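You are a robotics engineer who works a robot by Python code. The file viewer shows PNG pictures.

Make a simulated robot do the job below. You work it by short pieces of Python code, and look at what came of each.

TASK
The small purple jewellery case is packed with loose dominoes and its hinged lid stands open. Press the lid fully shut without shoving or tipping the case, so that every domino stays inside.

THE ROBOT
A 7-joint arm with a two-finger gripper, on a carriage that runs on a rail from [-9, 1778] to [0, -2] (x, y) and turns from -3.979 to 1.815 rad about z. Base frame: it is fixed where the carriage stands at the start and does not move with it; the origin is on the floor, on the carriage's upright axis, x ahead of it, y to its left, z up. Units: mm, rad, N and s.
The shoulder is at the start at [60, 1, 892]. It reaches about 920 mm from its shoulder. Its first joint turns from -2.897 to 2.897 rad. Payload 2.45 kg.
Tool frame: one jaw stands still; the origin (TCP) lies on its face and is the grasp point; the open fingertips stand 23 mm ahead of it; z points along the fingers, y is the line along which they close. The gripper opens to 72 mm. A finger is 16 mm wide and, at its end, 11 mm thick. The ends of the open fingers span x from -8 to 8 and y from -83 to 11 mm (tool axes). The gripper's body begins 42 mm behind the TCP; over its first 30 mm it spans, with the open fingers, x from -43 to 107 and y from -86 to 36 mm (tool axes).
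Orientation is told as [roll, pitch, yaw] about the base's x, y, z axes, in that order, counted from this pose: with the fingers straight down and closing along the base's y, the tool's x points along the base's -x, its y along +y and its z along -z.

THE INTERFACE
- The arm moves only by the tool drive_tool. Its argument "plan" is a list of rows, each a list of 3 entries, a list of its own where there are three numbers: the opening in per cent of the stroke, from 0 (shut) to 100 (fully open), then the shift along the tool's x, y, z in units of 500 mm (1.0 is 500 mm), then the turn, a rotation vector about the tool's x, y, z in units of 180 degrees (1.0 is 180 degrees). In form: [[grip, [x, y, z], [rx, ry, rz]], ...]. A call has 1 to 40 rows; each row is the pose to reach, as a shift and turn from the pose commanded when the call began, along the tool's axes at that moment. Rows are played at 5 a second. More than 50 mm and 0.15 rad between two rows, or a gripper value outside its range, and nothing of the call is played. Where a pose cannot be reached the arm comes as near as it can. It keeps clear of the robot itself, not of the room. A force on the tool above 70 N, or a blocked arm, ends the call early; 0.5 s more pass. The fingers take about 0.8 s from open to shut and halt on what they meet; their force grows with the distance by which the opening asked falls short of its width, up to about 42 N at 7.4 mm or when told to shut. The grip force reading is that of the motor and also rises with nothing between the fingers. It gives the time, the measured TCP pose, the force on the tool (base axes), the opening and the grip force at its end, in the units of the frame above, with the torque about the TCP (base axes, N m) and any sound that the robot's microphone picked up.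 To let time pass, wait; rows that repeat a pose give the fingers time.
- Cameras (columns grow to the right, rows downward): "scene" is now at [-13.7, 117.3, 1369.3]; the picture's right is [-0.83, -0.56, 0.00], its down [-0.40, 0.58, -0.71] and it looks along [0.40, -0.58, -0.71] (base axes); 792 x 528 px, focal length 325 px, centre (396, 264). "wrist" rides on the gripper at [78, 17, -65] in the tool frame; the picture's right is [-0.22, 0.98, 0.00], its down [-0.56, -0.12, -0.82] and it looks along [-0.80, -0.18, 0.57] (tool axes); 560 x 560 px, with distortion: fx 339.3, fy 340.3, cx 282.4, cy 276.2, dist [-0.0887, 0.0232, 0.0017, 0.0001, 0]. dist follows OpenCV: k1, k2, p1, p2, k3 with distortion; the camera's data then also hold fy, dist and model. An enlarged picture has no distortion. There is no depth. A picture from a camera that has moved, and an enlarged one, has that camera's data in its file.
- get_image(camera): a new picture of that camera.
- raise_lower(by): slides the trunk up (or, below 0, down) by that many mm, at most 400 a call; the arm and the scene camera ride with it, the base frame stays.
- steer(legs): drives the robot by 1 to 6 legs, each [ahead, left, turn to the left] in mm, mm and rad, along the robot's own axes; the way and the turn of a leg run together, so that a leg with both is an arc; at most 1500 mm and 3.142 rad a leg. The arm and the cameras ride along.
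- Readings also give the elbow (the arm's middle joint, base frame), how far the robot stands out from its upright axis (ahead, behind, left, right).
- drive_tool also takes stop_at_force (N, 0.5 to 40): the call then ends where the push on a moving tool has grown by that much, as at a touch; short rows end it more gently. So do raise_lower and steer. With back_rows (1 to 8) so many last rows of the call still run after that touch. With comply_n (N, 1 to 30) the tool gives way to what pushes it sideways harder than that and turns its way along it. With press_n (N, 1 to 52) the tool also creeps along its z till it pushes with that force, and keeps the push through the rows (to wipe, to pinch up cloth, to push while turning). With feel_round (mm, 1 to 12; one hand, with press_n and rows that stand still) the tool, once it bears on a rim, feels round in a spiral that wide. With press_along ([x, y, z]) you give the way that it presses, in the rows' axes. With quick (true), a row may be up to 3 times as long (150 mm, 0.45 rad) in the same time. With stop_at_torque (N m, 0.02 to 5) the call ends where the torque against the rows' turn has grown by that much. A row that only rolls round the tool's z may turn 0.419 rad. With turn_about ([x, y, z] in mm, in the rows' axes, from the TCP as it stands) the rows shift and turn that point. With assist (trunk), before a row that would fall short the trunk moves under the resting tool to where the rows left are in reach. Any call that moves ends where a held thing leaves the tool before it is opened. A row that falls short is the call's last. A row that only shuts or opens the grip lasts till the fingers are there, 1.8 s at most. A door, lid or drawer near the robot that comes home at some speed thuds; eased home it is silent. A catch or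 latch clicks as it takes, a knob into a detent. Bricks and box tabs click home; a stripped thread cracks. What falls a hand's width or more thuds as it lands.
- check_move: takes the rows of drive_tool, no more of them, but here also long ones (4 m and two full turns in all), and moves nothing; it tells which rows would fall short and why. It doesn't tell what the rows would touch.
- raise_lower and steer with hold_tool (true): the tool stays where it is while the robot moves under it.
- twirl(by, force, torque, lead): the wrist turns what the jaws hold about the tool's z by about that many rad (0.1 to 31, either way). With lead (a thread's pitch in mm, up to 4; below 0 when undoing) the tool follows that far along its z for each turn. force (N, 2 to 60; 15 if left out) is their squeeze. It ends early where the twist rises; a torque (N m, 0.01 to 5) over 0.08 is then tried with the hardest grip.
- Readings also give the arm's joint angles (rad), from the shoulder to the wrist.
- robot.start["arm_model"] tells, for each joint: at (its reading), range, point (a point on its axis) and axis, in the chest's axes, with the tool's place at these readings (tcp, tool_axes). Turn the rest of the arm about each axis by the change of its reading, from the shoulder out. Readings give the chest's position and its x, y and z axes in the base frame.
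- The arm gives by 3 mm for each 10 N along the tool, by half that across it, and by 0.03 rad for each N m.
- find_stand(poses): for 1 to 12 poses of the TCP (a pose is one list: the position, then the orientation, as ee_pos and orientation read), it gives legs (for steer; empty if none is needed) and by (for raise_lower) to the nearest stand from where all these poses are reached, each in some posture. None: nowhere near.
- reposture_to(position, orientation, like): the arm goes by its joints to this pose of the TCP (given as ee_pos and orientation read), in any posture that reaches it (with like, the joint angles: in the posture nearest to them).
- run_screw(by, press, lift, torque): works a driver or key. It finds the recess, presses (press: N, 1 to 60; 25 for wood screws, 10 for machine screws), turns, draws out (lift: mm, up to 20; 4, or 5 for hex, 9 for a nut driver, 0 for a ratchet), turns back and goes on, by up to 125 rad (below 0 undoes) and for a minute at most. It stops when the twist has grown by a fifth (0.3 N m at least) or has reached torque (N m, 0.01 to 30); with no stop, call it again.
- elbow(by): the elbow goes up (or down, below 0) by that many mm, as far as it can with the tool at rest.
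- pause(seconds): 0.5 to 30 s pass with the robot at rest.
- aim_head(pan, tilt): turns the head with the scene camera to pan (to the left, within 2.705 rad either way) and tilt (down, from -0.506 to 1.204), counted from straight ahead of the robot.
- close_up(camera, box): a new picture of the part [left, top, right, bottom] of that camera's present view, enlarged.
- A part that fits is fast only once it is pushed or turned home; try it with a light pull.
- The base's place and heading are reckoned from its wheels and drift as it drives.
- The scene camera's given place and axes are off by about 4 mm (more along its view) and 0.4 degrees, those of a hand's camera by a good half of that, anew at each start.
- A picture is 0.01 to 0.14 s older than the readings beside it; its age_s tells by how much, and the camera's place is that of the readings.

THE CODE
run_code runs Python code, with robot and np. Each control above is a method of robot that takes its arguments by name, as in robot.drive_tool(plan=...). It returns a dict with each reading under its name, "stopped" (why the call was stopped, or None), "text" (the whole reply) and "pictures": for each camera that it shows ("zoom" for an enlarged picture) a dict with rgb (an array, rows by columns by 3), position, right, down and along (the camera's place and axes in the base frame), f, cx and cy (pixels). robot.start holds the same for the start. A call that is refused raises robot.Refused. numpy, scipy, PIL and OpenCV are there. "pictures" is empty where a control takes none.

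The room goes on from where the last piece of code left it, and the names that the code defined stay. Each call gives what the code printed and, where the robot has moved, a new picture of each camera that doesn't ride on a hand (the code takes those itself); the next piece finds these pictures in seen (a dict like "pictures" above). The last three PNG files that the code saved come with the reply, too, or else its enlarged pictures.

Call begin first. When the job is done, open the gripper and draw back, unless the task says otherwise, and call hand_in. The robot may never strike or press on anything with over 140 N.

Request:
begin()

```text
The code runs in /workdir/runs/start0.
time: 0.0
ee_pos: [400.4, -343.6, 848.5]
orientation: [-0.001, 0.003, 0.0]
wrist_force: [0.9, -0.2, 1.1]
torque: [0.01, -0.01, 0.0]
finger_gap: 71.9
finger_force: 0.1
joint angles: [1.11, 0.531, 0.436, 1.855, -0.55, 0.956, -0.777]
elbow: [177.4, -201.9, 1226.6]
trunk travel left (down, up): [-375.0, 215.0]
robot x, y, heading: [-3.4, -1.0, -0.004]
stands out: [465.0, 228.0, 1988.0, 430.0]
chest position: [0.5, -0.7, 892.4]
chest axes: [[1.0, 0.0, 0.0], [0.0, 1.0, 0.0], [0.0, 0.0, 1.0]]
head pan, tilt: [-0.972, 0.785]
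at 0 s; pictures: scene
```

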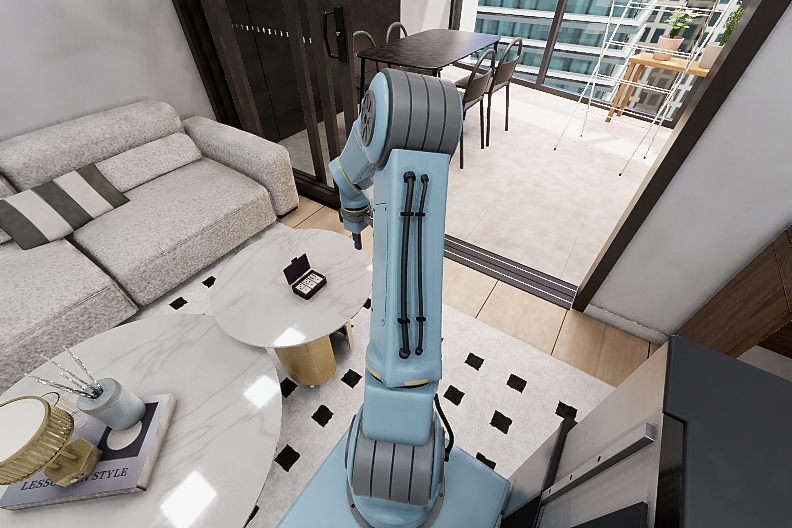

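```python
from PIL import Image
print(robot.start.keys())
print(robot.start['arm_model'])
r=robot.close_up(camera='scene', box=[260,235,350,315])
z=r['pictures']['zoom']
print({k:v for k,v in z.items() if k!='rgb'}, z['rgb'].shape)
Image.fromarray(z['rgb']).save('z0.png')
r=robot.get_image(camera='wrist')
w=r['pictures']['wrist']
print({k:v for k,v in w.items() if k!='rgb'})
Image.fromarray(w['rgb']).save('w0.png')
print(r['text'])
```

```text
dict_keys(['stopped', 'text', 'time', 'ee_pos', 'orientation', 'wrist_force', 'torque', 'finger_gap', 'finger_force', 'joint angles', 'elbow', 'trunk travel left (down, up)', 'robot x, y, heading', 'stands out', 'chest position', 'chest axes', 'head pan, tilt', 'pictures', 'arm_model'])
{'at': [1.11038, 0.53145, 0.43598, 1.85494, -0.55048, 0.95609, -0.77615], 'range': [[-2.86234, 2.86234], [-1.46608, 2.05949], [-2.56563, 2.56563], [0.03491, 2.56563], [-2.86234, 2.86234], [-2.86234, 2.86234], [-3.00197, 3.00197]], 'point': [[60.0, 0.0, -168.4], [60.0, 0.0, 0.0], [87.4, -55.3, 105.0], [179.2, -203.9, 332.3], [260.9, -263.9, 288.3], [400.5, -344.2, 137.8], [400.5, -344.2, 67.8]], 'axis': [[0.0, 0.0, -1.0], [0.8958, 0.4444, 0.0], [0.2252, -0.454, 0.8621], [0.6502, 0.729, 0.214], [0.6334, -0.3646, -0.6826], [0.6067, 0.6181, -0.4999], [0.0001, 0.0002, -1.0]], 'slides': [False, False, False, False, False, False, False], 'tcp': [400.6, -344.2, -43.8], 'tool_axes': [[-1.0, 0.0, -0.0001], [0.0, 1.0, 0.0002], [0.0001, 0.0002, -1.0]]}
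{'position': array([ -13.7,  117.3, 1369.3]), 'right': array([-0.8262, -0.5633,  0.    ]), 'down': array([-0.398 ,  0.5838, -0.7077]), 'along': array([ 0.3987, -0.5847, -0.7065]), 'f': 2143.3, 'cx': 996.6, 'cy': 191.4, 'age_s': 0.02} (528, 792, 3)
{'position': array([ 321.7, -325.7,  913.2]), 'right': array([ 2.177e-01,  9.760e-01, -8.000e-04]), 'down': array([ 0.5609, -0.1244,  0.8185]), 'along': array([ 0.7987, -0.1786, -0.5746]), 'f': 339.3, 'cx': 282.4, 'cy': 276.2, 'fy': 340.3, 'dist': array([-0.0887,  0.0232,  0.0017,  0.0001,  0.    ]), 'model': 'radial', 'age_s': 0.041}
taken
at 0 s; pictures: z0.png, w0.png
```

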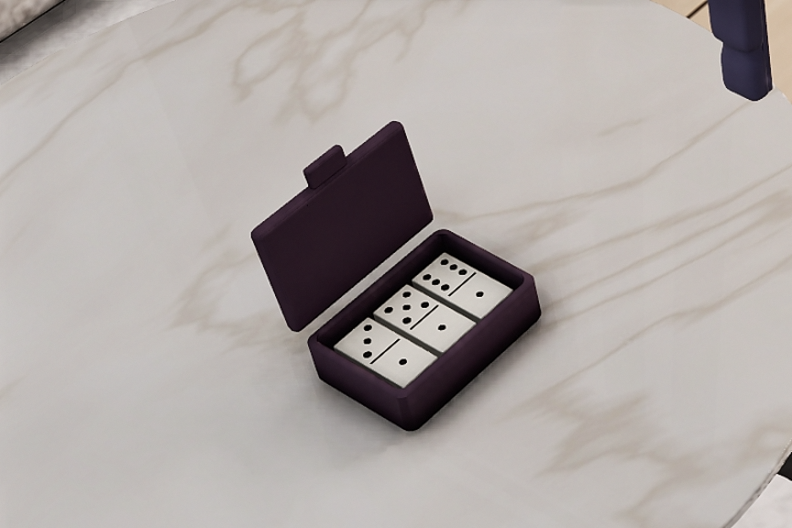

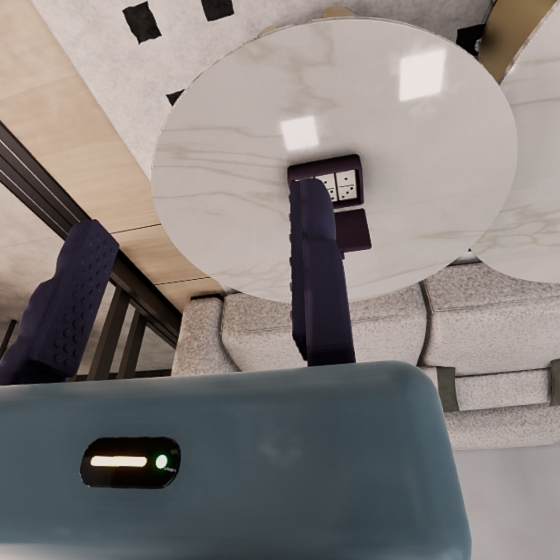

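```python
import cv2
from scipy.spatial.transform import Rotation as Rot
R0=np.diag([-1.,1.,-1.])
def Rof(o):
    return Rot.from_euler('xyz',o).as_matrix()@R0
state={}
def upd(r):
    state['p']=np.array(r['ee_pos'],float); state['R']=Rof(r['orientation']); state['r']=r
    return r
def show(r):
    print({k:r[k] for k in ['stopped','time','ee_pos','orientation','wrist_force','torque','finger_gap','finger_force','joint angles','elbow'] if k in r})
upd(robot.start)
def ray(pic,u,v):
    if 'dist' in pic and pic.get('dist') is not None and np.any(pic['dist']):
        K=np.array([[pic['f'],0,pic['cx']],[0,pic.get('fy',pic['f']),pic['cy']],[0,0,1]])
        x,y=cv2.undistortPoints(np.array([[[u,v]]],float),K,np.array(pic['dist'],float))[0,0]
    else:
        x=(u-pic['cx'])/pic['f']; y=(v-pic['cy'])/pic.get('fy',pic['f'])
    d=np.array(pic['along'])+x*np.array(pic['right'])+y*np.array(pic['down'])
    return np.array(pic['position'],float), d/np.linalg.norm(d)
def proj(pic,P):
    P=np.atleast_2d(np.array(P,float))-pic['position']
    x=P@pic['right']/(P@pic['along']); y=P@pic['down']/(P@pic['along'])
    if 'dist' in pic and pic.get('dist') is not None and np.any(pic['dist']):
        k1,k2,p1,p2,k3=pic['dist']; r2=x*x+y*y; s=1+k1*r2+k2*r2**2+k3*r2**3
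        x,y=x*s+2*p1*x*y+p2*(r2+2*x*x), y*s+p1*(r2+2*y*y)+2*p2*x*y
    return np.stack([x*pic['f']+pic['cx'], y*pic.get('fy',pic['f'])+pic['cy']],1)
def tri(obs):
    A=np.zeros((3,3));b=np.zeros(3);rs=[]
    for pic,u,v in obs:
        o,d=ray(pic,u,v);M=np.eye(3)-np.outer(d,d);A+=M;b+=M@o;rs.append((o,M))
    P=np.linalg.solve(A,b)
    return P,[round(float(np.linalg.norm(M@(P-o))),1) for o,M in rs]
def onz(pic,u,v,z):
    o,d=ray(pic,u,v); return o+d*(z-o[2])/d[2]
def rows_to(poses,grip,p0=None,Rr=None):
    p0=state['p'] if p0 is None else p0; Rr=state['R'] if Rr is None else Rr
    rows=[]
    for p,R in poses:
        rows.append([grip,list(map(float,Rr.T@(np.array(p)-p0)/500)),list(map(float,Rot.from_matrix(Rr.T@R).as_rotvec()/np.pi))])
    return rows
def interp(p,R,step=30,rstep=0.1,p0=None,Rs=None):
    p0=state['p'] if p0 is None else p0; Rs=state['R'] if Rs is None else Rs
    p=np.array(p,float); rv=Rot.from_matrix(Rs.T@R).as_rotvec()
    n=max(1,int(np.ceil(max(np.linalg.norm(p-p0)/step,np.linalg.norm(rv)/rstep))))
    return [(p0+(p-p0)*i/n, Rs@Rot.from_rotvec(rv*i/n).as_matrix()) for i in range(1,n+1)]
def goto(p,R=None,grip=None,step=30,rstep=0.1,**kw):
    R=state['R'] if R is None else R
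    if grip is not None: state['g']=grip
    rows=rows_to(interp(p,R,step,rstep),state['g'])
    r=upd(robot.drive_tool(plan=rows,**kw)); show(r); return r
state['g']=100
pics={}
def snap(name,cam='wrist',box=None,save=True):
    if box is None:
        p=robot.get_image(camera=cam)['pictures'][cam]
    else:
        p=robot.close_up(camera=cam,box=box)['pictures']['zoom']
    pics[name]=p
    if save: Image.fromarray(p['rgb']).save(name+'.png')
    return p
pics['z0']=z; pics['w0']=w
r=goto([400,-250,848],R0)
snap('w1')
print(r['text'])
```

```text
{'stopped': None, 'time': 1.3, 'ee_pos': [400.8, -249.2, 848.2], 'orientation': [-0.001, 0.003, 0.0], 'wrist_force': [0.1, -0.2, 0.4], 'torque': [0.0, 0.0, 0.01], 'finger_gap': 71.9, 'finger_force': 0.1, 'joint angles': [0.998, 0.41, 0.457, 2.073, -0.489, 0.831, -0.583], 'elbow': [179.4, -150.0, 1255.1]}
time: 1.3
ee_pos: [400.8, -249.2, 848.2]
orientation: [-0.001, 0.003, 0.0]
wrist_force: [0.1, -0.2, 0.4]
torque: [0.0, 0.0, 0.01]
finger_gap: 71.9
finger_force: 0.1
joint angles: [0.998, 0.41, 0.457, 2.073, -0.489, 0.831, -0.583]
elbow: [179.4, -150.0, 1255.1]
joints allow a turn about the tool's z of: [6.109, -2.793]
trunk travel left (down, up): [-375.0, 215.0]
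robot x, y, heading: [-3.4, -1.1, -0.004]
stands out: [462.0, 228.0, 1988.0, 335.0]
chest position: [0.5, -0.8, 892.4]
chest axes: [[1.0, 0.0, 0.0], [0.0, 1.0, 0.0], [0.0, 0.0, 1.0]]
head pan, tilt: [-0.972, 0.785]
at 1 s; pictures: scene, w1.png
```

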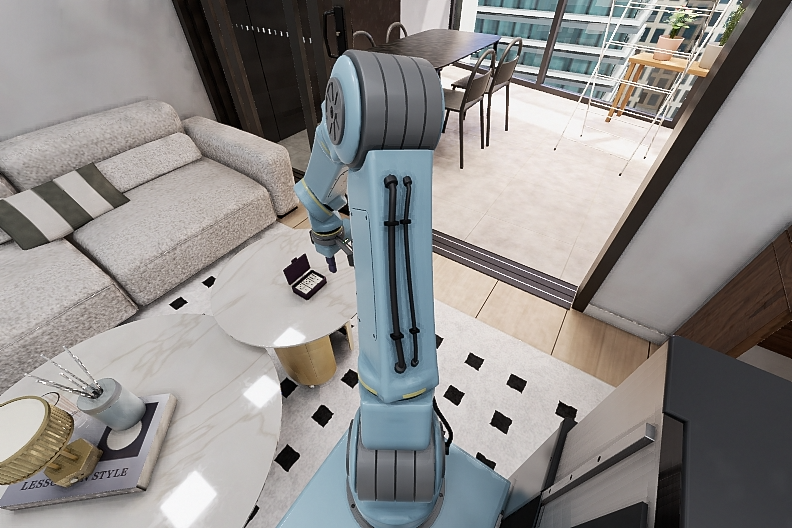

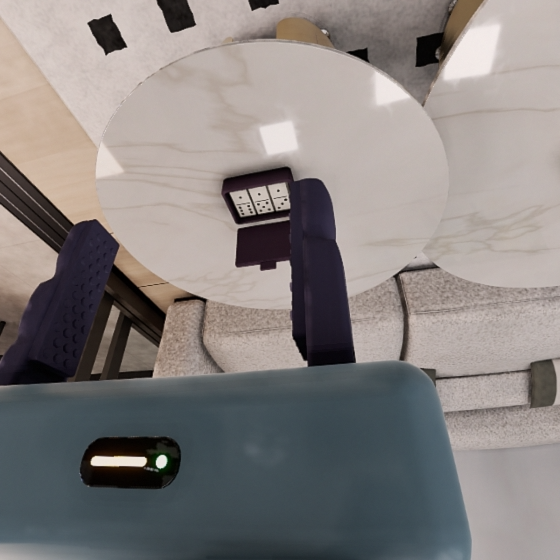

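```python
r=goto([400,-200,848],R0)
snap('w2')
snap('w2z',box=[160,140,310,290])
snap('s2z','scene',box=[270,245,340,305])
```

```text
{'stopped': None, 'time': 2.1, 'ee_pos': [399.5, -198.9, 848.4], 'orientation': [0.001, -0.009, 0.001], 'wrist_force': [-0.3, 0.3, -0.5], 'torque': [0.0, 0.0, -0.01], 'finger_gap': 71.9, 'finger_force': 0.0, 'joint angles': [0.929, 0.358, 0.475, 2.166, -0.452, 0.771, -0.483], 'elbow': [176.9, -125.3, 1261.6]}
at 2 s; pictures: scene, w2.png, w2z.png, s2z.png
```

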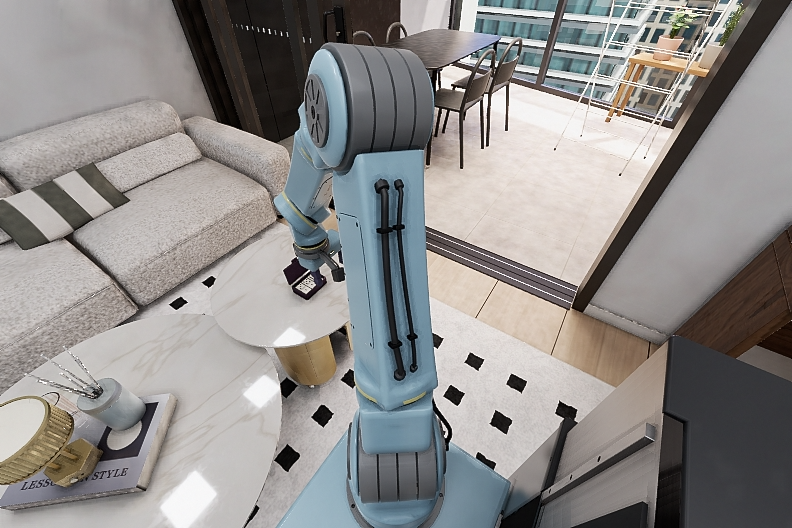

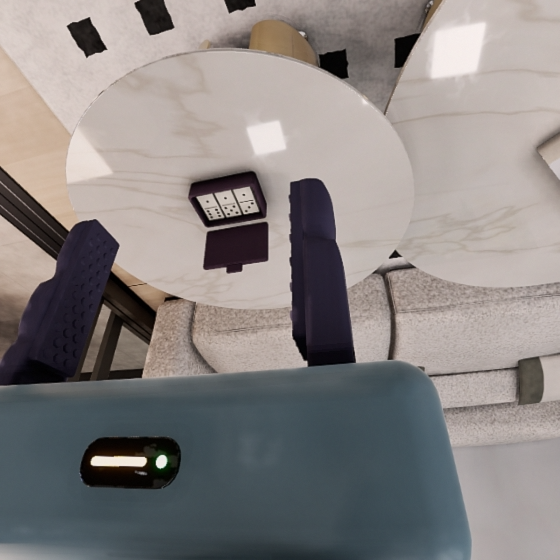

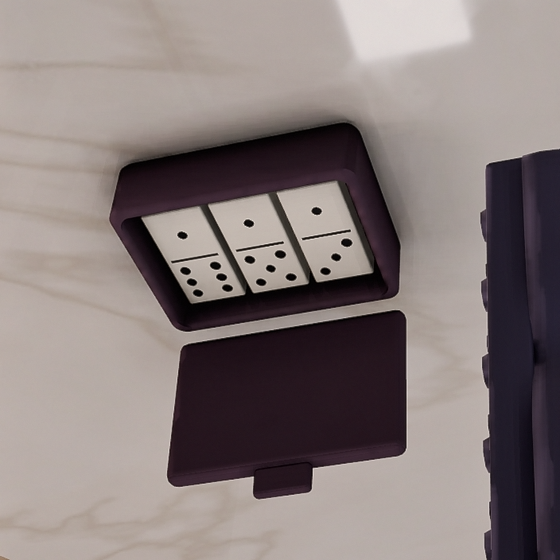

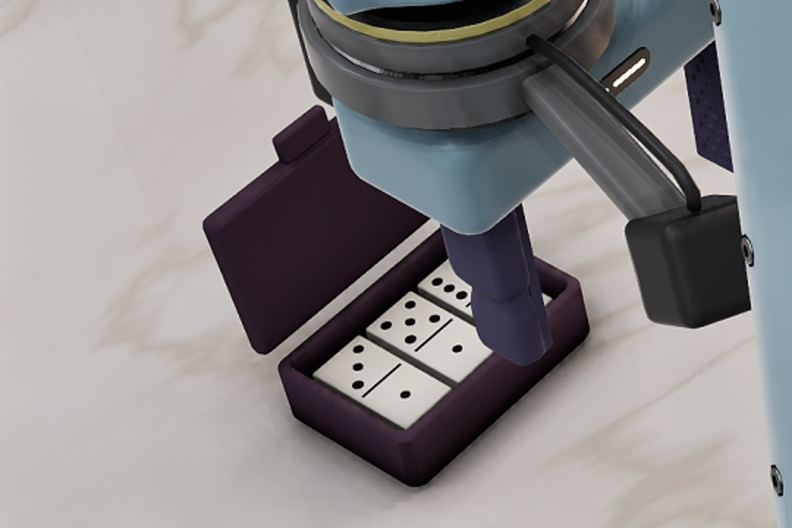

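```python
a=pics['z0'];b=pics['w2z']
F={'pip31':((402.5,362),(316.5,211)),'pip51':((442,327.5),(248.5,223.5)),'pip61':((480,294.5),(182.5,235.5)),
'lidTop+y':((252,233),(405,452)),'lidTop-y':((400,122),(169,484)),'tab+y':((305,169),(311,490)),'tab-y':((339,145),(255,497)),
'lidBot+y':((296,331),(404,312)),'lidBot-y':((433,220),(183,346)),
'rimBack+y':((309,340),(397,295)),'rimBack-y':((442,230),(180,329)),'rimFront+y':((403,398),(355,172)),'rimFront-y':((533,278),(112,214)),
'botFront+y':((411,430),(355,124))}
for k,(u,v) in F.items():
    P,e=tri([(a,*u),(b,*v)]);print(k,P.round(1),e)
```

```text
pip31 [ 672.  -322.   493.7] [1.3, 1.3]
pip51 [ 681.6 -358.3  482.1] [1.7, 1.7]
pip61 [ 694.3 -397.7  466.5] [2.3, 2.3]
lidTop+y [ 710.8 -287.7  602.8] [3.0, 3.0]
lidTop-y [ 695.  -380.5  615.9] [4.5, 4.5]
tab+y [ 707.6 -325.5  618.6] [3.2, 3.2]
tab-y [ 704.9 -347.5  620.2] [4.0, 4.0]
lidBot+y [ 708.8 -290.4  526.2] [2.0, 2.0]
lidBot-y [ 715.3 -397.1  518.2] [4.1, 4.1]
rimBack+y [ 702.8 -292.3  521.1] [2.0, 2.0]
rimBack-y [ 713.9 -399.8  508.2] [3.7, 3.7]
rimFront+y [ 635.3 -292.5  518. ] [1.3, 1.3]
rimFront-y [ 712.5 -451.   420.2] [1.3, 1.3]
botFront+y [ 641.3 -295.8  482.2] [0.3, 0.3]
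at 2 s; pictures: none, as the robot has not moved
```

```python
r=goto([530,-270,740],R0)
r=robot.pause(seconds=0.5);upd(r)
snap('w3')
C=np.array([690,-345,545])
print(proj(pics['w3'],C))
def zoom_at(name,P,half=90,cam='wrist'):
    p=robot.get_image(camera=cam)['pictures'][cam]
    u,v=proj(p,P)[0]; H,W=p['rgb'].shape[:2]
    hx=half*W/H
    u=np.clip(u,hx,W-hx);v=np.clip(v,half,H-half)
    return snap(name,cam,box=[int(u-hx),int(v-half),int(u+hx),int(v+half)])
zoom_at('w3z',C,100)
```

```text
{'stopped': None, 'time': 4.0, 'ee_pos': [529.4, -271.9, 738.4], 'orientation': [0.001, 0.002, 0.002], 'wrist_force': [0.6, 0.1, 0.8], 'torque': [0.0, -0.01, -0.03], 'finger_gap': 71.9, 'finger_force': 0.0, 'joint angles': [0.764, 0.815, 0.358, 1.696, -0.618, 0.822, -0.415], 'elbow': [301.1, -212.8, 1143.2]}
[[247.44809882 212.74023546]]
at 4 s; pictures: scene, w3.png, w3z.png
```

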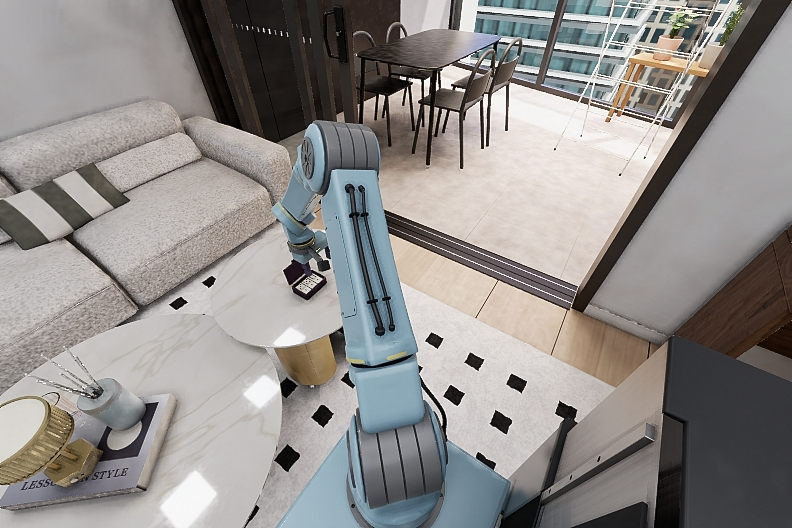

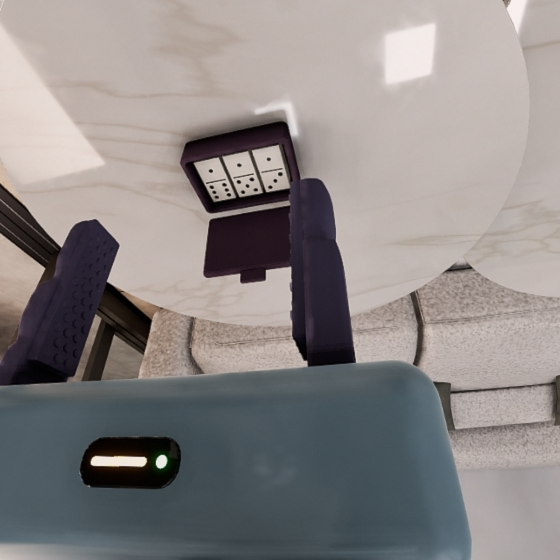

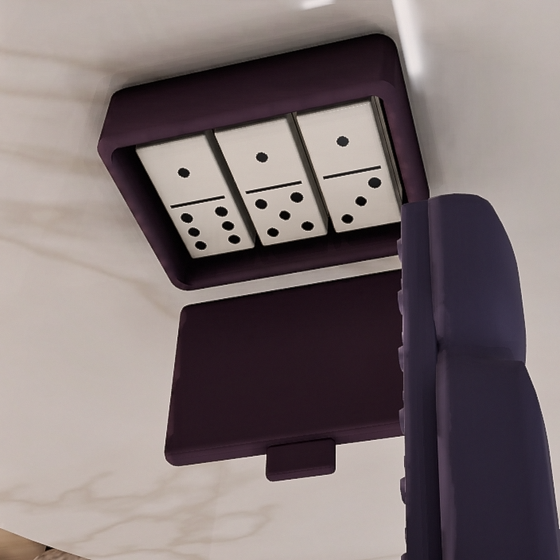

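```python
def Ry(yaw,pitch=0,roll=0): return Rof([roll,pitch,yaw])
T=Ry(-np.pi/2)
print(robot.check_move(plan=rows_to([([730,-170,720],T)],100))['text'])
r=goto([730,-170,720],T,rstep=0.12)
r=robot.pause(seconds=0.5);upd(r)
snap('w4')
zoom_at('w4z',C,100)
```

```text
every row is in reach
{'stopped': None, 'time': 7.7, 'ee_pos': [729.7, -170.9, 719.8], 'orientation': [-0.003, 0.0, -1.577], 'wrist_force': [0.0, -0.8, 0.3], 'torque': [0.01, 0.0, 0.01], 'finger_gap': 71.9, 'finger_force': 0.1, 'joint angles': [0.225, 1.161, -0.063, 0.899, -0.293, 1.283, 0.935], 'elbow': [436.6, -89.7, 1019.0]}
at 8 s; pictures: scene, w4.png, w4z.png
```

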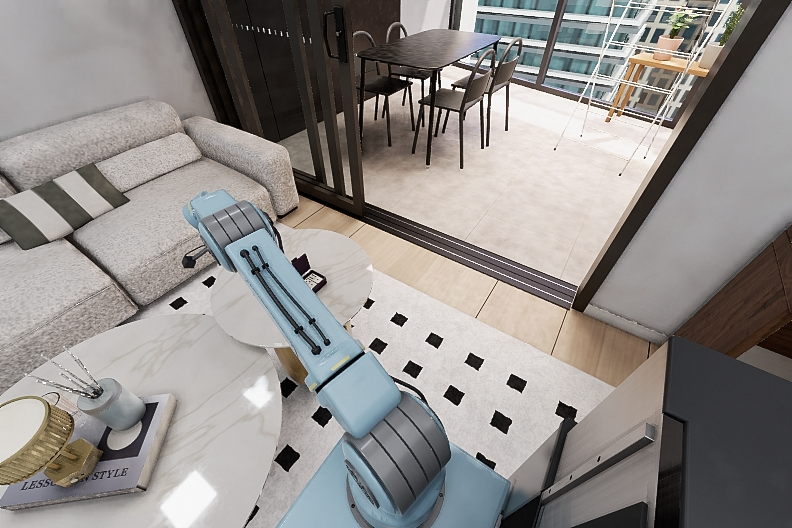

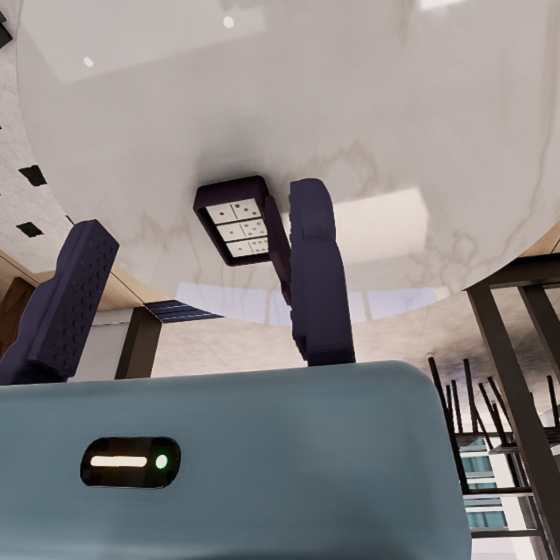

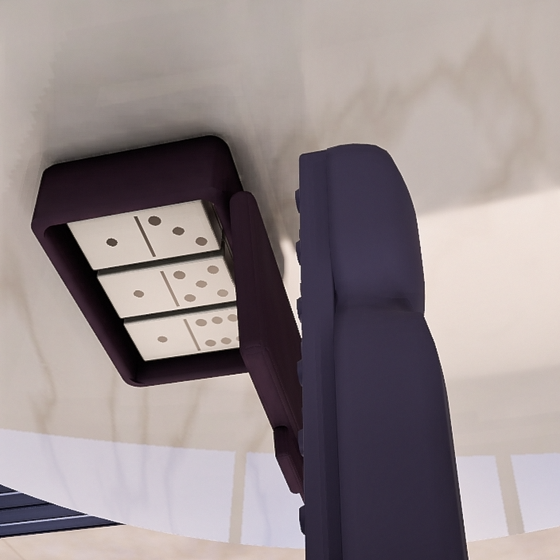

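```python
P_=pics
obs={'pip31':[('z0',402.5,362),('w2z',316.5,211),('w3z',343,141.5),('w4z',111.5,242)],
'pip51':[('z0',442,327.5),('w2z',248.5,223.5),('w3z',262,157.5),('w4z',138.5,293.7)],
'pip61':[('z0',480,294.5),('w2z',182.5,235.5),('w3z',184,173),('w4z',162.5,339)],
'pip3mid':[('z0',367.5,341),('w2z',336,257),('w3z',360.5,201.5),('w4z',178.5,231)],
'pip5mid':[('z0',406.5,307.5),('w2z',271,268.5),('w3z',285,215.5),('w4z',201,284.5)]}
for k,o in obs.items():
    P,e=tri([(P_[n],u,v) for n,u,v in o]);P2,e2=tri([(P_[n],u,v) for n,u,v in o[1:]]);print(k,P.round(1),e,P2.round(1),e2)
r=goto([770,-190,620],T)
r=robot.pause(seconds=0.5);upd(r)
snap('w5')
zoom_at('w5z',C,110)
```

```text
pip31 [ 634.7 -305.8  540.8] [7.4, 1.3, 2.0, 5.4] [ 634.  -308.2  541.9] [1.7, 1.5, 3.1]
pip51 [ 634.8 -333.9  541.1] [7.4, 1.4, 2.3, 5.1] [ 634.3 -336.5  541.8] [1.6, 1.5, 3.0]
pip61 [ 634.9 -361.9  541.2] [7.5, 1.5, 2.5, 5.0] [ 634.6 -364.7  541.7] [1.7, 1.4, 2.9]
pip3mid [ 660.  -305.8  540.9] [7.3, 1.1, 2.1, 5.4] [ 659.4 -308.1  541.9] [1.9, 1.3, 3.1]
pip5mid [ 659.9 -333.5  541.4] [7.5, 1.3, 2.3, 5.3] [ 659.4 -336.1  542.2] [1.8, 1.4, 3.1]
{'stopped': None, 'time': 9.5, 'ee_pos': [767.7, -186.1, 628.6], 'orientation': [0.005, -0.001, -1.572], 'wrist_force': [0.3, 0.4, -0.6], 'torque': [-0.02, -0.03, -0.04], 'finger_gap': 71.9, 'finger_force': 0.1, 'joint angles': [0.255, 1.583, -0.035, 0.229, -0.431, 1.58, 0.843], 'elbow': [449.4, -102.4, 848.7]}
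at 10 s; pictures: scene, w5.png, w5z.png
```

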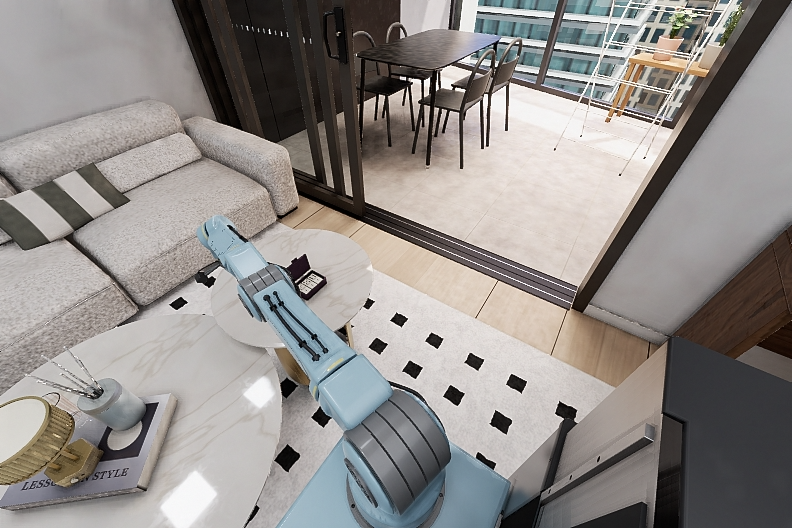

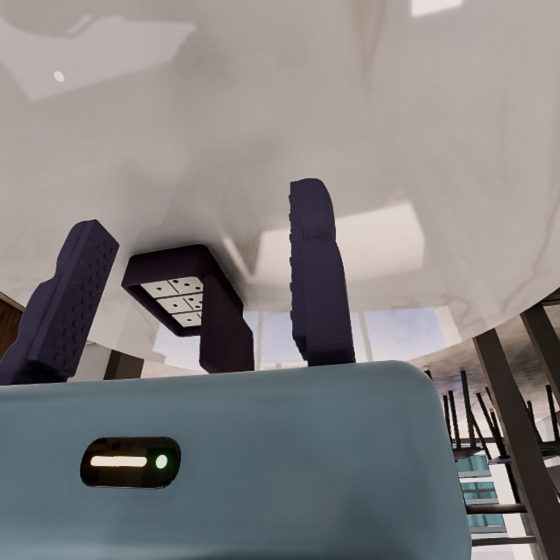

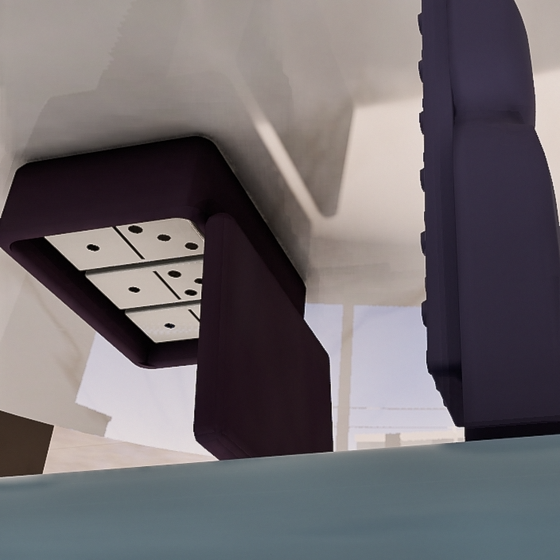

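```python
r=goto([745,-190,690],T)
r=upd(robot.raise_lower(by=-150,hold_tool=True)); print(r['text'])
r=goto([750,-200,690],T)
r=robot.pause(seconds=0.5);upd(r)
snap('w6')
C=np.array([665,-336,570])
zoom_at('w6z',C,110)
```

```text
{'stopped': None, 'time': 11.2, 'ee_pos': [741.9, -190.2, 690.8], 'orientation': [0.002, 0.006, -1.572], 'wrist_force': [-0.1, -0.3, -0.5], 'torque': [-0.01, 0.01, -0.01], 'finger_gap': 71.9, 'finger_force': 0.1, 'joint angles': [0.274, 1.285, 0.003, 0.731, -0.37, 1.328, 0.923], 'elbow': [446.0, -108.6, 979.0]}
time: 14.1
ee_pos: [743.8, -191.4, 690.9]
orientation: [0.002, 0.006, -1.572]
wrist_force: [-0.9, -0.5, 0.0]
torque: [0.02, 0.01, -0.01]
finger_gap: 71.9
finger_force: 0.1
joint angles: [0.262, 1.133, -0.045, 0.599, -0.468, 1.691, 0.77]
elbow: [429.8, -102.2, 886.4]
trunk travel left (down, up): [-232.0, 358.0]
robot x, y, heading: [-3.4, -1.0, -0.004]
stands out: [808.0, 228.0, 1988.0, 257.0]
chest position: [-0.4, 1.0, 749.5]
chest axes: [[1.0, 0.0, 0.0], [0.0, 1.0, 0.0], [0.0, 0.0, 1.0]]
head pan, tilt: [-0.972, 0.785]
{'stopped': None, 'time': 14.9, 'ee_pos': [748.4, -198.4, 689.1], 'orientation': [-0.003, -0.006, -1.572], 'wrist_force': [0.1, 0.1, 1.1], 'torque': [0.0, -0.01, 0.02], 'finger_gap': 71.9, 'finger_force': 0.1, 'joint angles': [0.267, 1.194, -0.063, 0.471, -0.503, 1.784, 0.723], 'elbow': [435.2, -108.0, 863.7]}
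at 15 s; pictures: scene, w6.png, w6z.png
```

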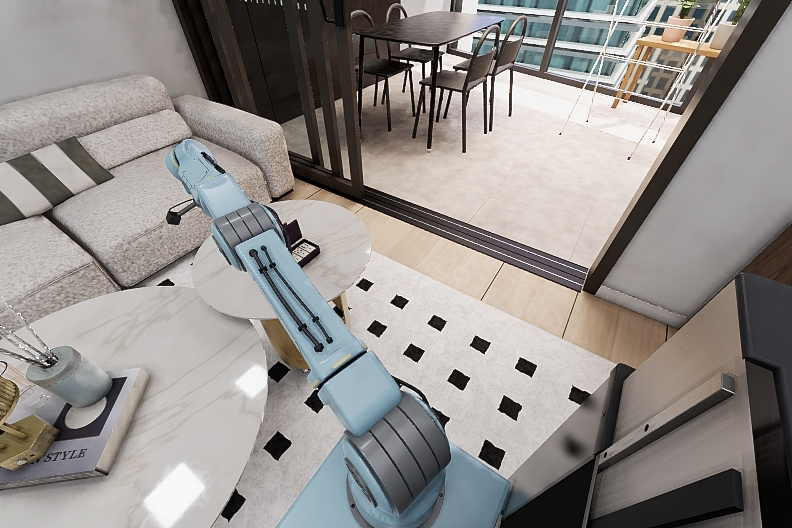

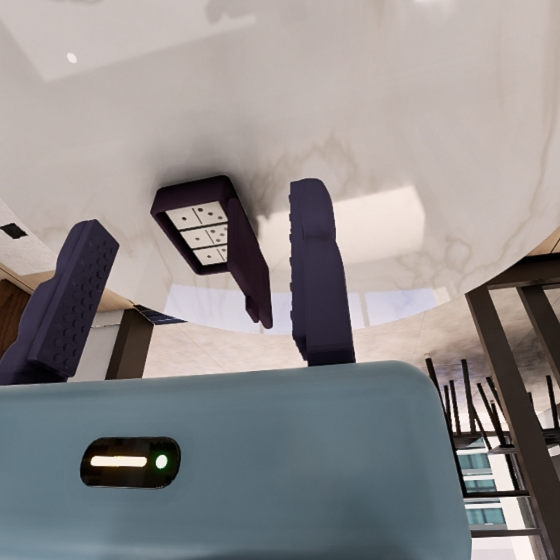

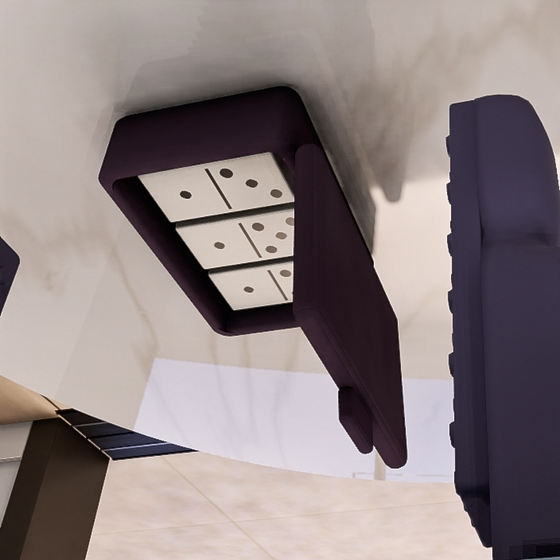

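```python
obs={'pip31':[('w2z',316.5,211),('w3z',343,141.5),('w4z',111.5,242),('w5z',93,247),('w6z',185.5,195)],
'pip61':[('w2z',182.5,235.5),('w3z',184,173),('w4z',162.5,339),('w5z',170,325.5),('w6z',248.5,289.5)],
'lidTop+y(in)':[('w2z',405,450),('w4z',243,352),('w5z',195,435),('w6z',296,315)],
'lidTop-y':[('w2z',169,484),('w3z',168,463),('w6z',398,467)],
'tab-y':[('w2z',255,497),('w3z',268,479),('w4z',294,492),('w6z',366,453)],
'tab+y':[('w2z',311,490),('w3z',334,472),('w4z',279,455),('w6z',344,418)],
'lidBot+y':[('w2z',404,312),('w4z',238,194),('w5z',215,214),('w6z',305,146)],
'rimFront-y':[('w2z',110,215),('w3z',98,148),('w4z',130,385),('w5z',141,367),('w6z',219,335)],
'rimFront+y':[('w2z',357,172),('w3z',392,85),('w4z',32,226),('w5z',0,246),('w6z',99,180)],
'botFront+y':[('w2z',355,124),('w3z',388,36),('w4z',44,170),('w5z',17,168),('w6z',118,120)],
'botBack+y':[('w4z',222,137),('w5z',208,138),('w6z',293,88)],
}
for k,o in obs.items():
    P,e=tri([(pics[n],u,v) for n,u,v in o]);print(k,P.round(1),e)
def gam(im,g=0.5): return (255*(im/255.)**g).astype(np.uint8)
Image.fromarray(np.hstack([gam(pics[n]['rgb']) [::-1,::-1] for n in ['w3z','w4z','w6z']])).save('g.png')
```

```text
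pip31 [ 634.1 -309.1  543.4] [3.2, 2.9, 1.8, 3.2, 1.7]
pip61 [ 634.6 -365.1  543.3] [3.0, 2.7, 1.8, 3.0, 1.6]
lidTop+y(in) [ 692.1 -286.   621.9] [2.8, 1.2, 1.4, 1.5]
lidTop-y [ 693.3 -384.3  619.9] [1.0, 0.7, 1.5]
tab-y [ 693.4 -346.7  632.8] [1.7, 1.2, 1.4, 1.4]
tab+y [ 693.5 -323.6  633. ] [1.7, 1.0, 1.4, 1.2]
lidBot+y [ 687.4 -287.9  554.1] [4.6, 1.5, 2.2, 1.4]
rimFront-y [ 613.9 -385.3  549.3] [3.1, 1.5, 1.5, 2.7, 1.5]
rimFront+y [ 614.  -288.6  551. ] [5.7, 4.1, 2.1, 5.7, 2.2]
botFront+y [ 613.6 -289.1  522. ] [3.9, 2.8, 1.9, 3.4, 1.4]
botBack+y [ 682.  -287.8  526.6] [0.6, 1.2, 1.4]
at 15 s; pictures: g.png
```

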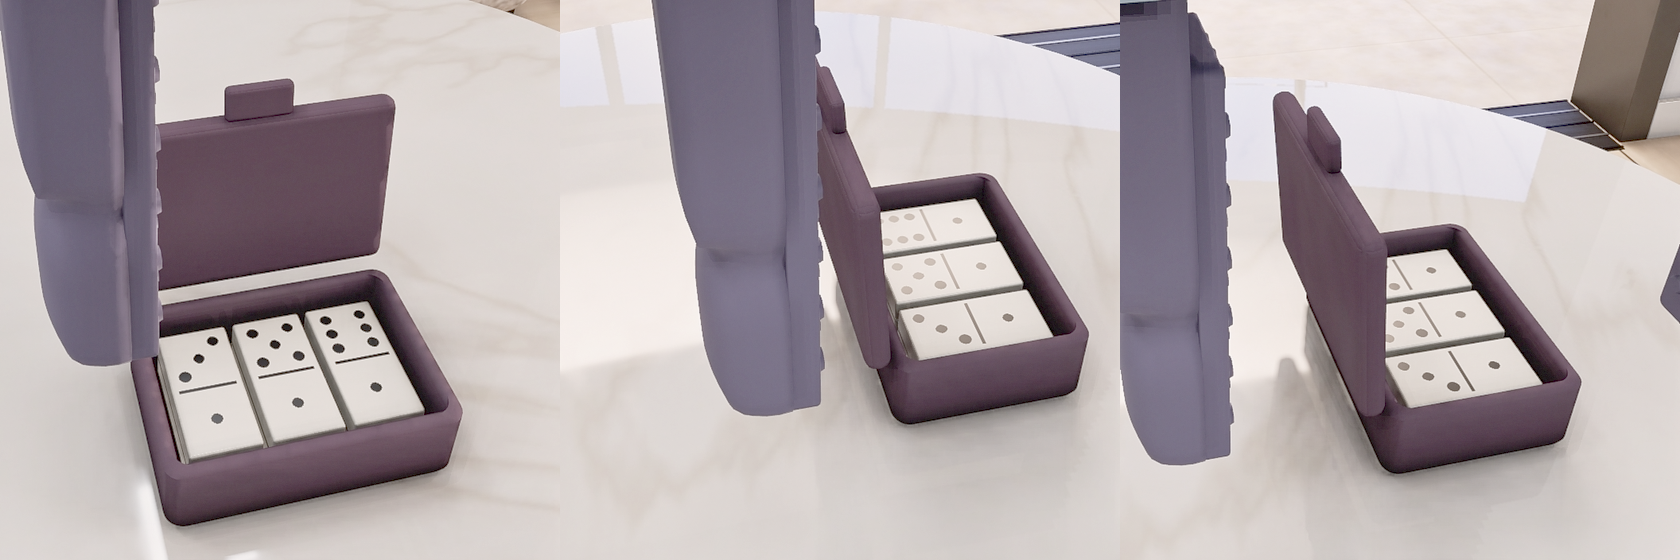

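```python
tilt=np.radians(18)
TP=Rot.from_rotvec([0,-tilt,0]).as_matrix()@T
print(TP.round(3))
Qt=np.array([0,-11,23.])
def tcp_of(Q,R=TP): return np.array(Q,float)-R@Qt
def Qnow(): return state['p']+state['R']@Qt
Hh=np.array([685.,-336,552])
def arc(phi,s,t=5):
    a=np.radians(phi); return Hh+s*np.array([-np.cos(a),0,np.sin(a)])+t*np.array([np.sin(a),0,np.cos(a)])
test=[(tcp_of([722,-200,680]),TP),(tcp_of([722,-336,680]),TP),(tcp_of([720,-336,618]),TP)]+[(tcp_of(arc(f,60)),TP) for f in (90,60,30,0)]
print(robot.check_move(plan=rows_to(test,0))['text'])
r=goto(tcp_of([722,-210,680]),TP,grip=20,step=15,rstep=0.06)
r=upd(robot.drive_tool(plan=[[0,[0,0,0],[0,0,0]]]*2)); state['g']=0; show(r)
r=goto(tcp_of([722,-336,675]),TP,step=20)
print(Qnow())
snap('w7')
```

```text
[[-0.     0.951  0.309]
 [ 1.     0.     0.   ]
 [-0.     0.309 -0.951]]
every row is in reach
{'stopped': None, 'time': 16.8, 'ee_pos': [727.4, -212.4, 705.7], 'orientation': [0.313, 0.0, -1.573], 'wrist_force': [0.3, 0.0, 0.4], 'torque': [0.01, -0.02, 0.01], 'finger_gap': 14.4, 'finger_force': 0.1, 'joint angles': [0.368, 0.878, 0.072, 1.127, -0.201, 0.984, 0.946], 'elbow': [375.5, -116.6, 980.7]}
{'stopped': None, 'time': 17.6, 'ee_pos': [727.7, -212.1, 705.6], 'orientation': [0.313, 0.0, -1.573], 'wrist_force': [0.5, 0.8, 0.2], 'torque': [-0.01, 0.04, -0.02], 'finger_gap': 0.0, 'finger_force': 33.2, 'joint angles': [0.368, 0.88, 0.072, 1.126, -0.201, 0.986, 0.946], 'elbow': [375.5, -116.6, 980.7]}
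{'stopped': None, 'time': 19.5, 'ee_pos': [724.6, -334.5, 700.4], 'orientation': [0.313, 0.0, -1.573], 'wrist_force': [0.4, -0.1, 0.2], 'torque': [-0.01, 0.01, -0.01], 'finger_gap': 0.0, 'finger_force': 32.8, 'joint angles': [0.529, 1.054, 0.073, 0.768, -0.241, 1.232, 0.691], 'elbow': [380.5, -186.0, 915.4]}
[ 721.21648099 -334.49254382  675.13041861]
at 19 s; pictures: scene, w7.png
```

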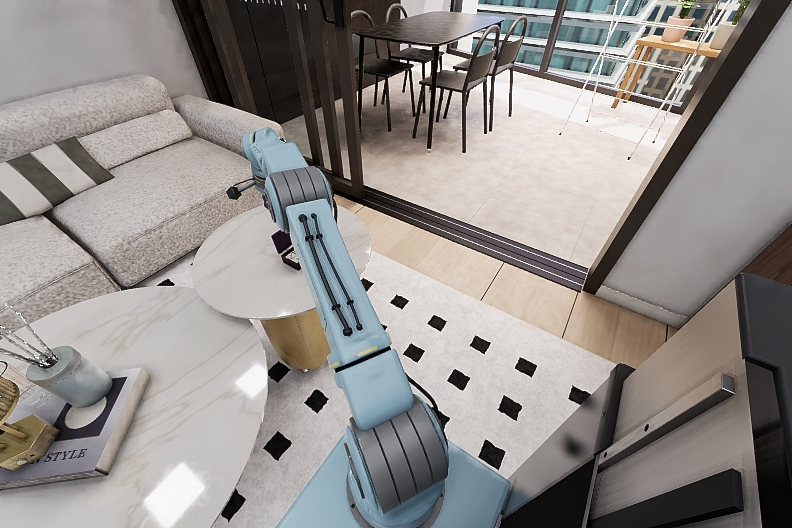

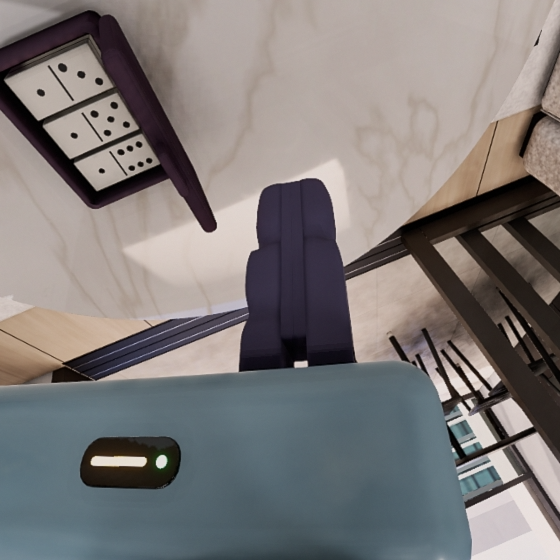

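```python
from PIL import ImageDraw
def boxlines(c):
    return [(c[i],c[j]) for i in range(8) for j in range(i+1,8) if bin(i^j).count('1')==1]
def overlay(name,phi,scale=2,rot=True):
    p=pics[name]; im=Image.fromarray(gam(p['rgb'],0.6)); im=im.resize((im.width*scale,im.height*scale),Image.BICUBIC); d=ImageDraw.Draw(im)
    body=[np.array([x,y,z]) for x in (612,683) for y in (-386,-286) for z in (522,551)]
    lid=[arc(phi,s,t)+[0,dy,0] for s in (2,73) for dy in (-50,50) for t in (-1,5)]
    tab=[arc(phi,s,t)+[0,dy,0] for s in (73,83) for dy in (-12,12) for t in (-1,4)]
    for c,col in ((body,'lime'),(lid,'red'),(tab,'yellow')):
        for a,b in boxlines(c):
            pts=proj(p,np.linspace(a,b,8))*scale+ (scale-1)/2
            d.line([tuple(q) for q in pts],fill=col)
    for P in ([634.1,-309.1,543.4],[634.6,-365.1,543.3]):
        u,v=proj(p,P)[0]*scale; d.ellipse([u-3,v-3,u+3,v+3],outline='cyan')
    if rot: im=im.rotate(180)
    im.save(name+'_o.png')
overlay('w7',96)
r=goto(tcp_of([720,-336,618]),TP,step=10,stop_at_force=3)
print(Qnow())
snap('w8',save=False); overlay('w8',96)
```

```text
{'stopped': None, 'time': 22.1, 'ee_pos': [724.1, -335.7, 643.4], 'orientation': [0.312, 0.002, -1.563], 'wrist_force': [0.3, 0.2, 0.8], 'torque': [0.0, 0.01, 0.0], 'finger_gap': 0.0, 'finger_force': 32.2, 'joint angles': [0.538, 1.105, 0.086, 0.841, -0.195, 1.086, 0.712], 'elbow': [387.2, -192.2, 898.2]}
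[ 720.69091452 -335.67604501  618.13386531]
at 22 s; pictures: scene, w7_o.png, w8_o.png
```

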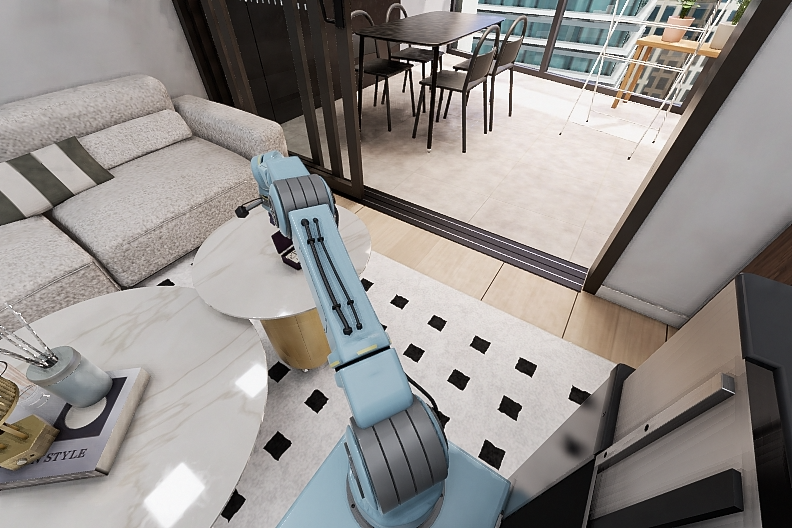

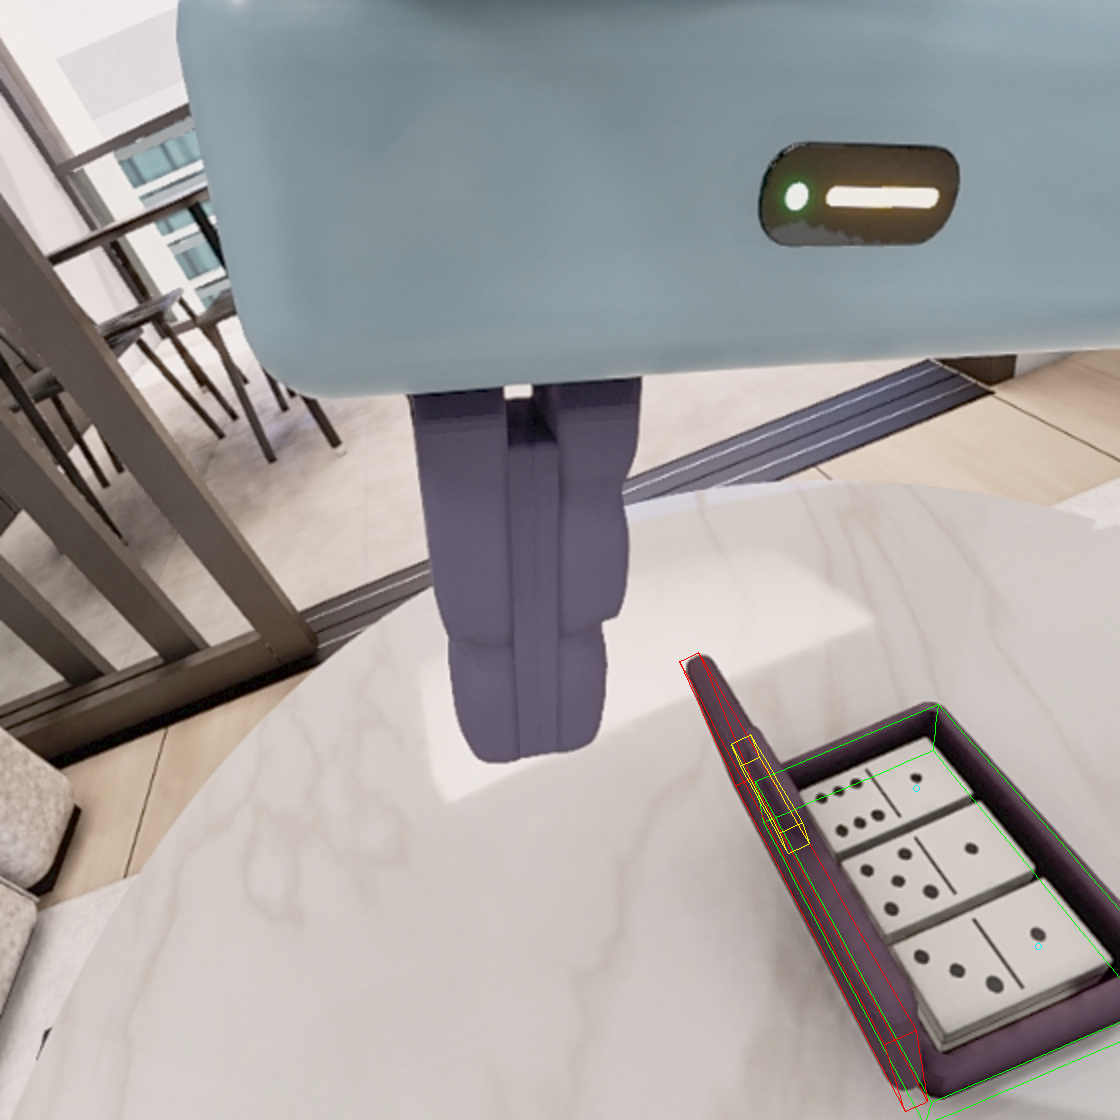

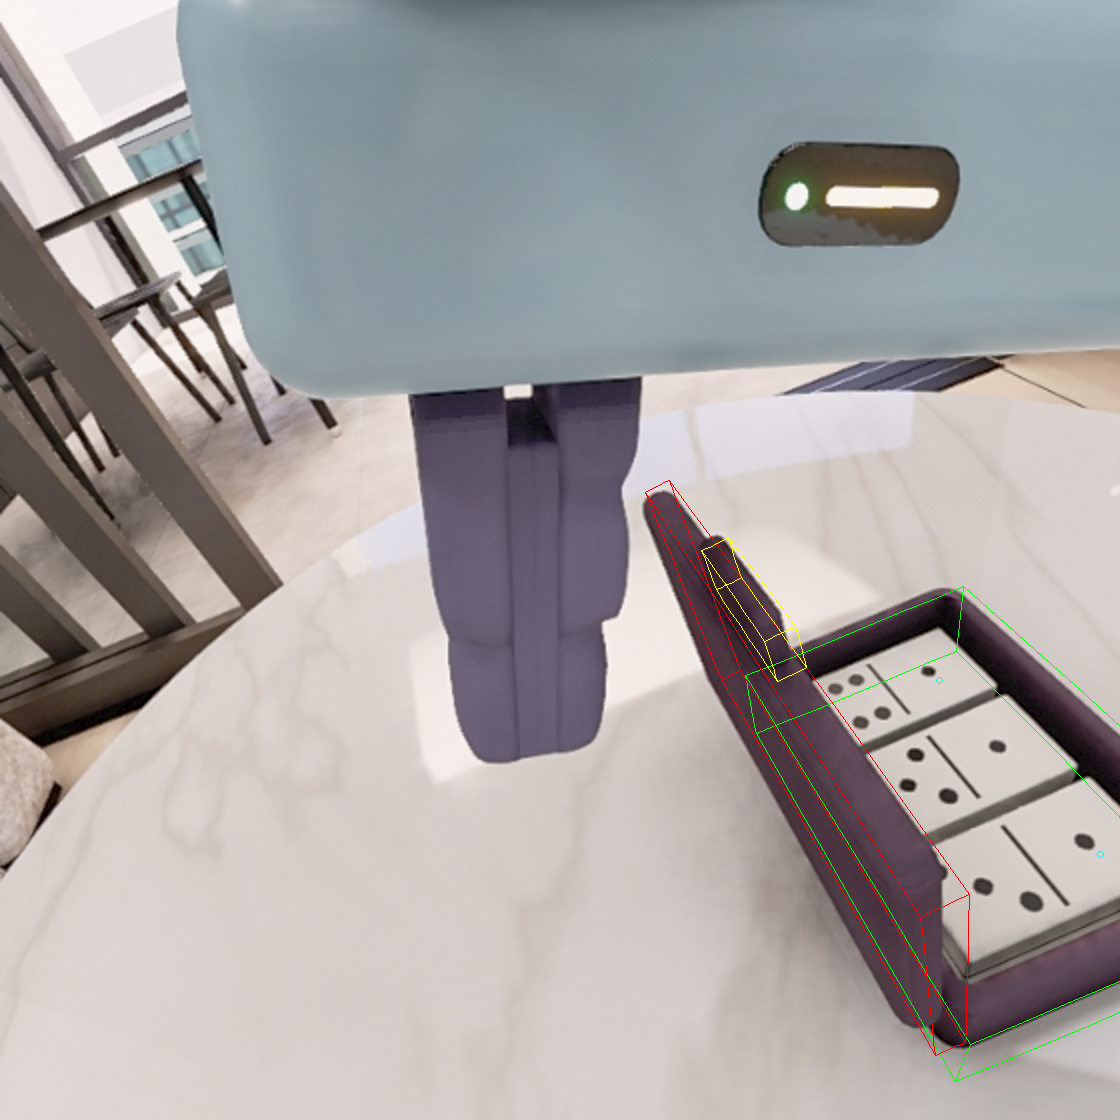

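```python
p=pics['w8']
for nm,(u,v) in {'ledge in':(604,620),'ledge out':(622,612),'mid':(607,680),'low':(601,725),'corner':(588,746),'tipmid':(540,757),'tip+y':(480,760),'side+y':(455,715)}.items():
    o,d=ray(p,(1119-u-0.5)/2,(1119-v-0.5)/2)
    o=state['R'].T@(o-state['p']); d=state['R'].T@d
    print(nm,(o+d*(7-o[0])/d[0]).round(1),(o+d*(0-o[0])/d[0]).round(1))
def pips(name):
    p=pics[name]; g=cv2.cvtColor(p['rgb'],cv2.COLOR_RGB2GRAY)
    return g
for n,pts in {'w7':[(1038,934),(916,778)],'w8':[(1084,842),(928,671)]}.items():
    print(n,[onz(pics[n],(1119-u-.5)/2,(1119-v-.5)/2,543).round(1) for u,v in pts])
```

```text
ledge in [ 7.  -5.  -3.3] [ 0.  -7.3  2.8]
ledge out [ 7.  -7.6 -4.3] [  0.  -10.1   1.7]
mid [ 7.  -6.   8.6] [ 0.  -8.4 15.8]
low [ 7.  -5.5 18.5] [ 0.  -7.9 26.7]
corner [ 7.  -3.5 23. ] [ 0.  -5.7 31.7]
tipmid [ 7.   4.5 23.7] [ 0.   3.1 32.4]
tip+y [ 7.  14.1 21.9] [ 0.  13.7 30.4]
side+y [ 7.  17.1 10.8] [ 0.  17.  18.3]
w7 [array([ 631.7, -311.5,  543. ]), array([ 632.3, -367.9,  543. ])]
w8 [array([ 634.9, -312.4,  543. ]), array([ 635.1, -368.9,  543. ])]
at 22 s; pictures: none, as the robot has not moved
```

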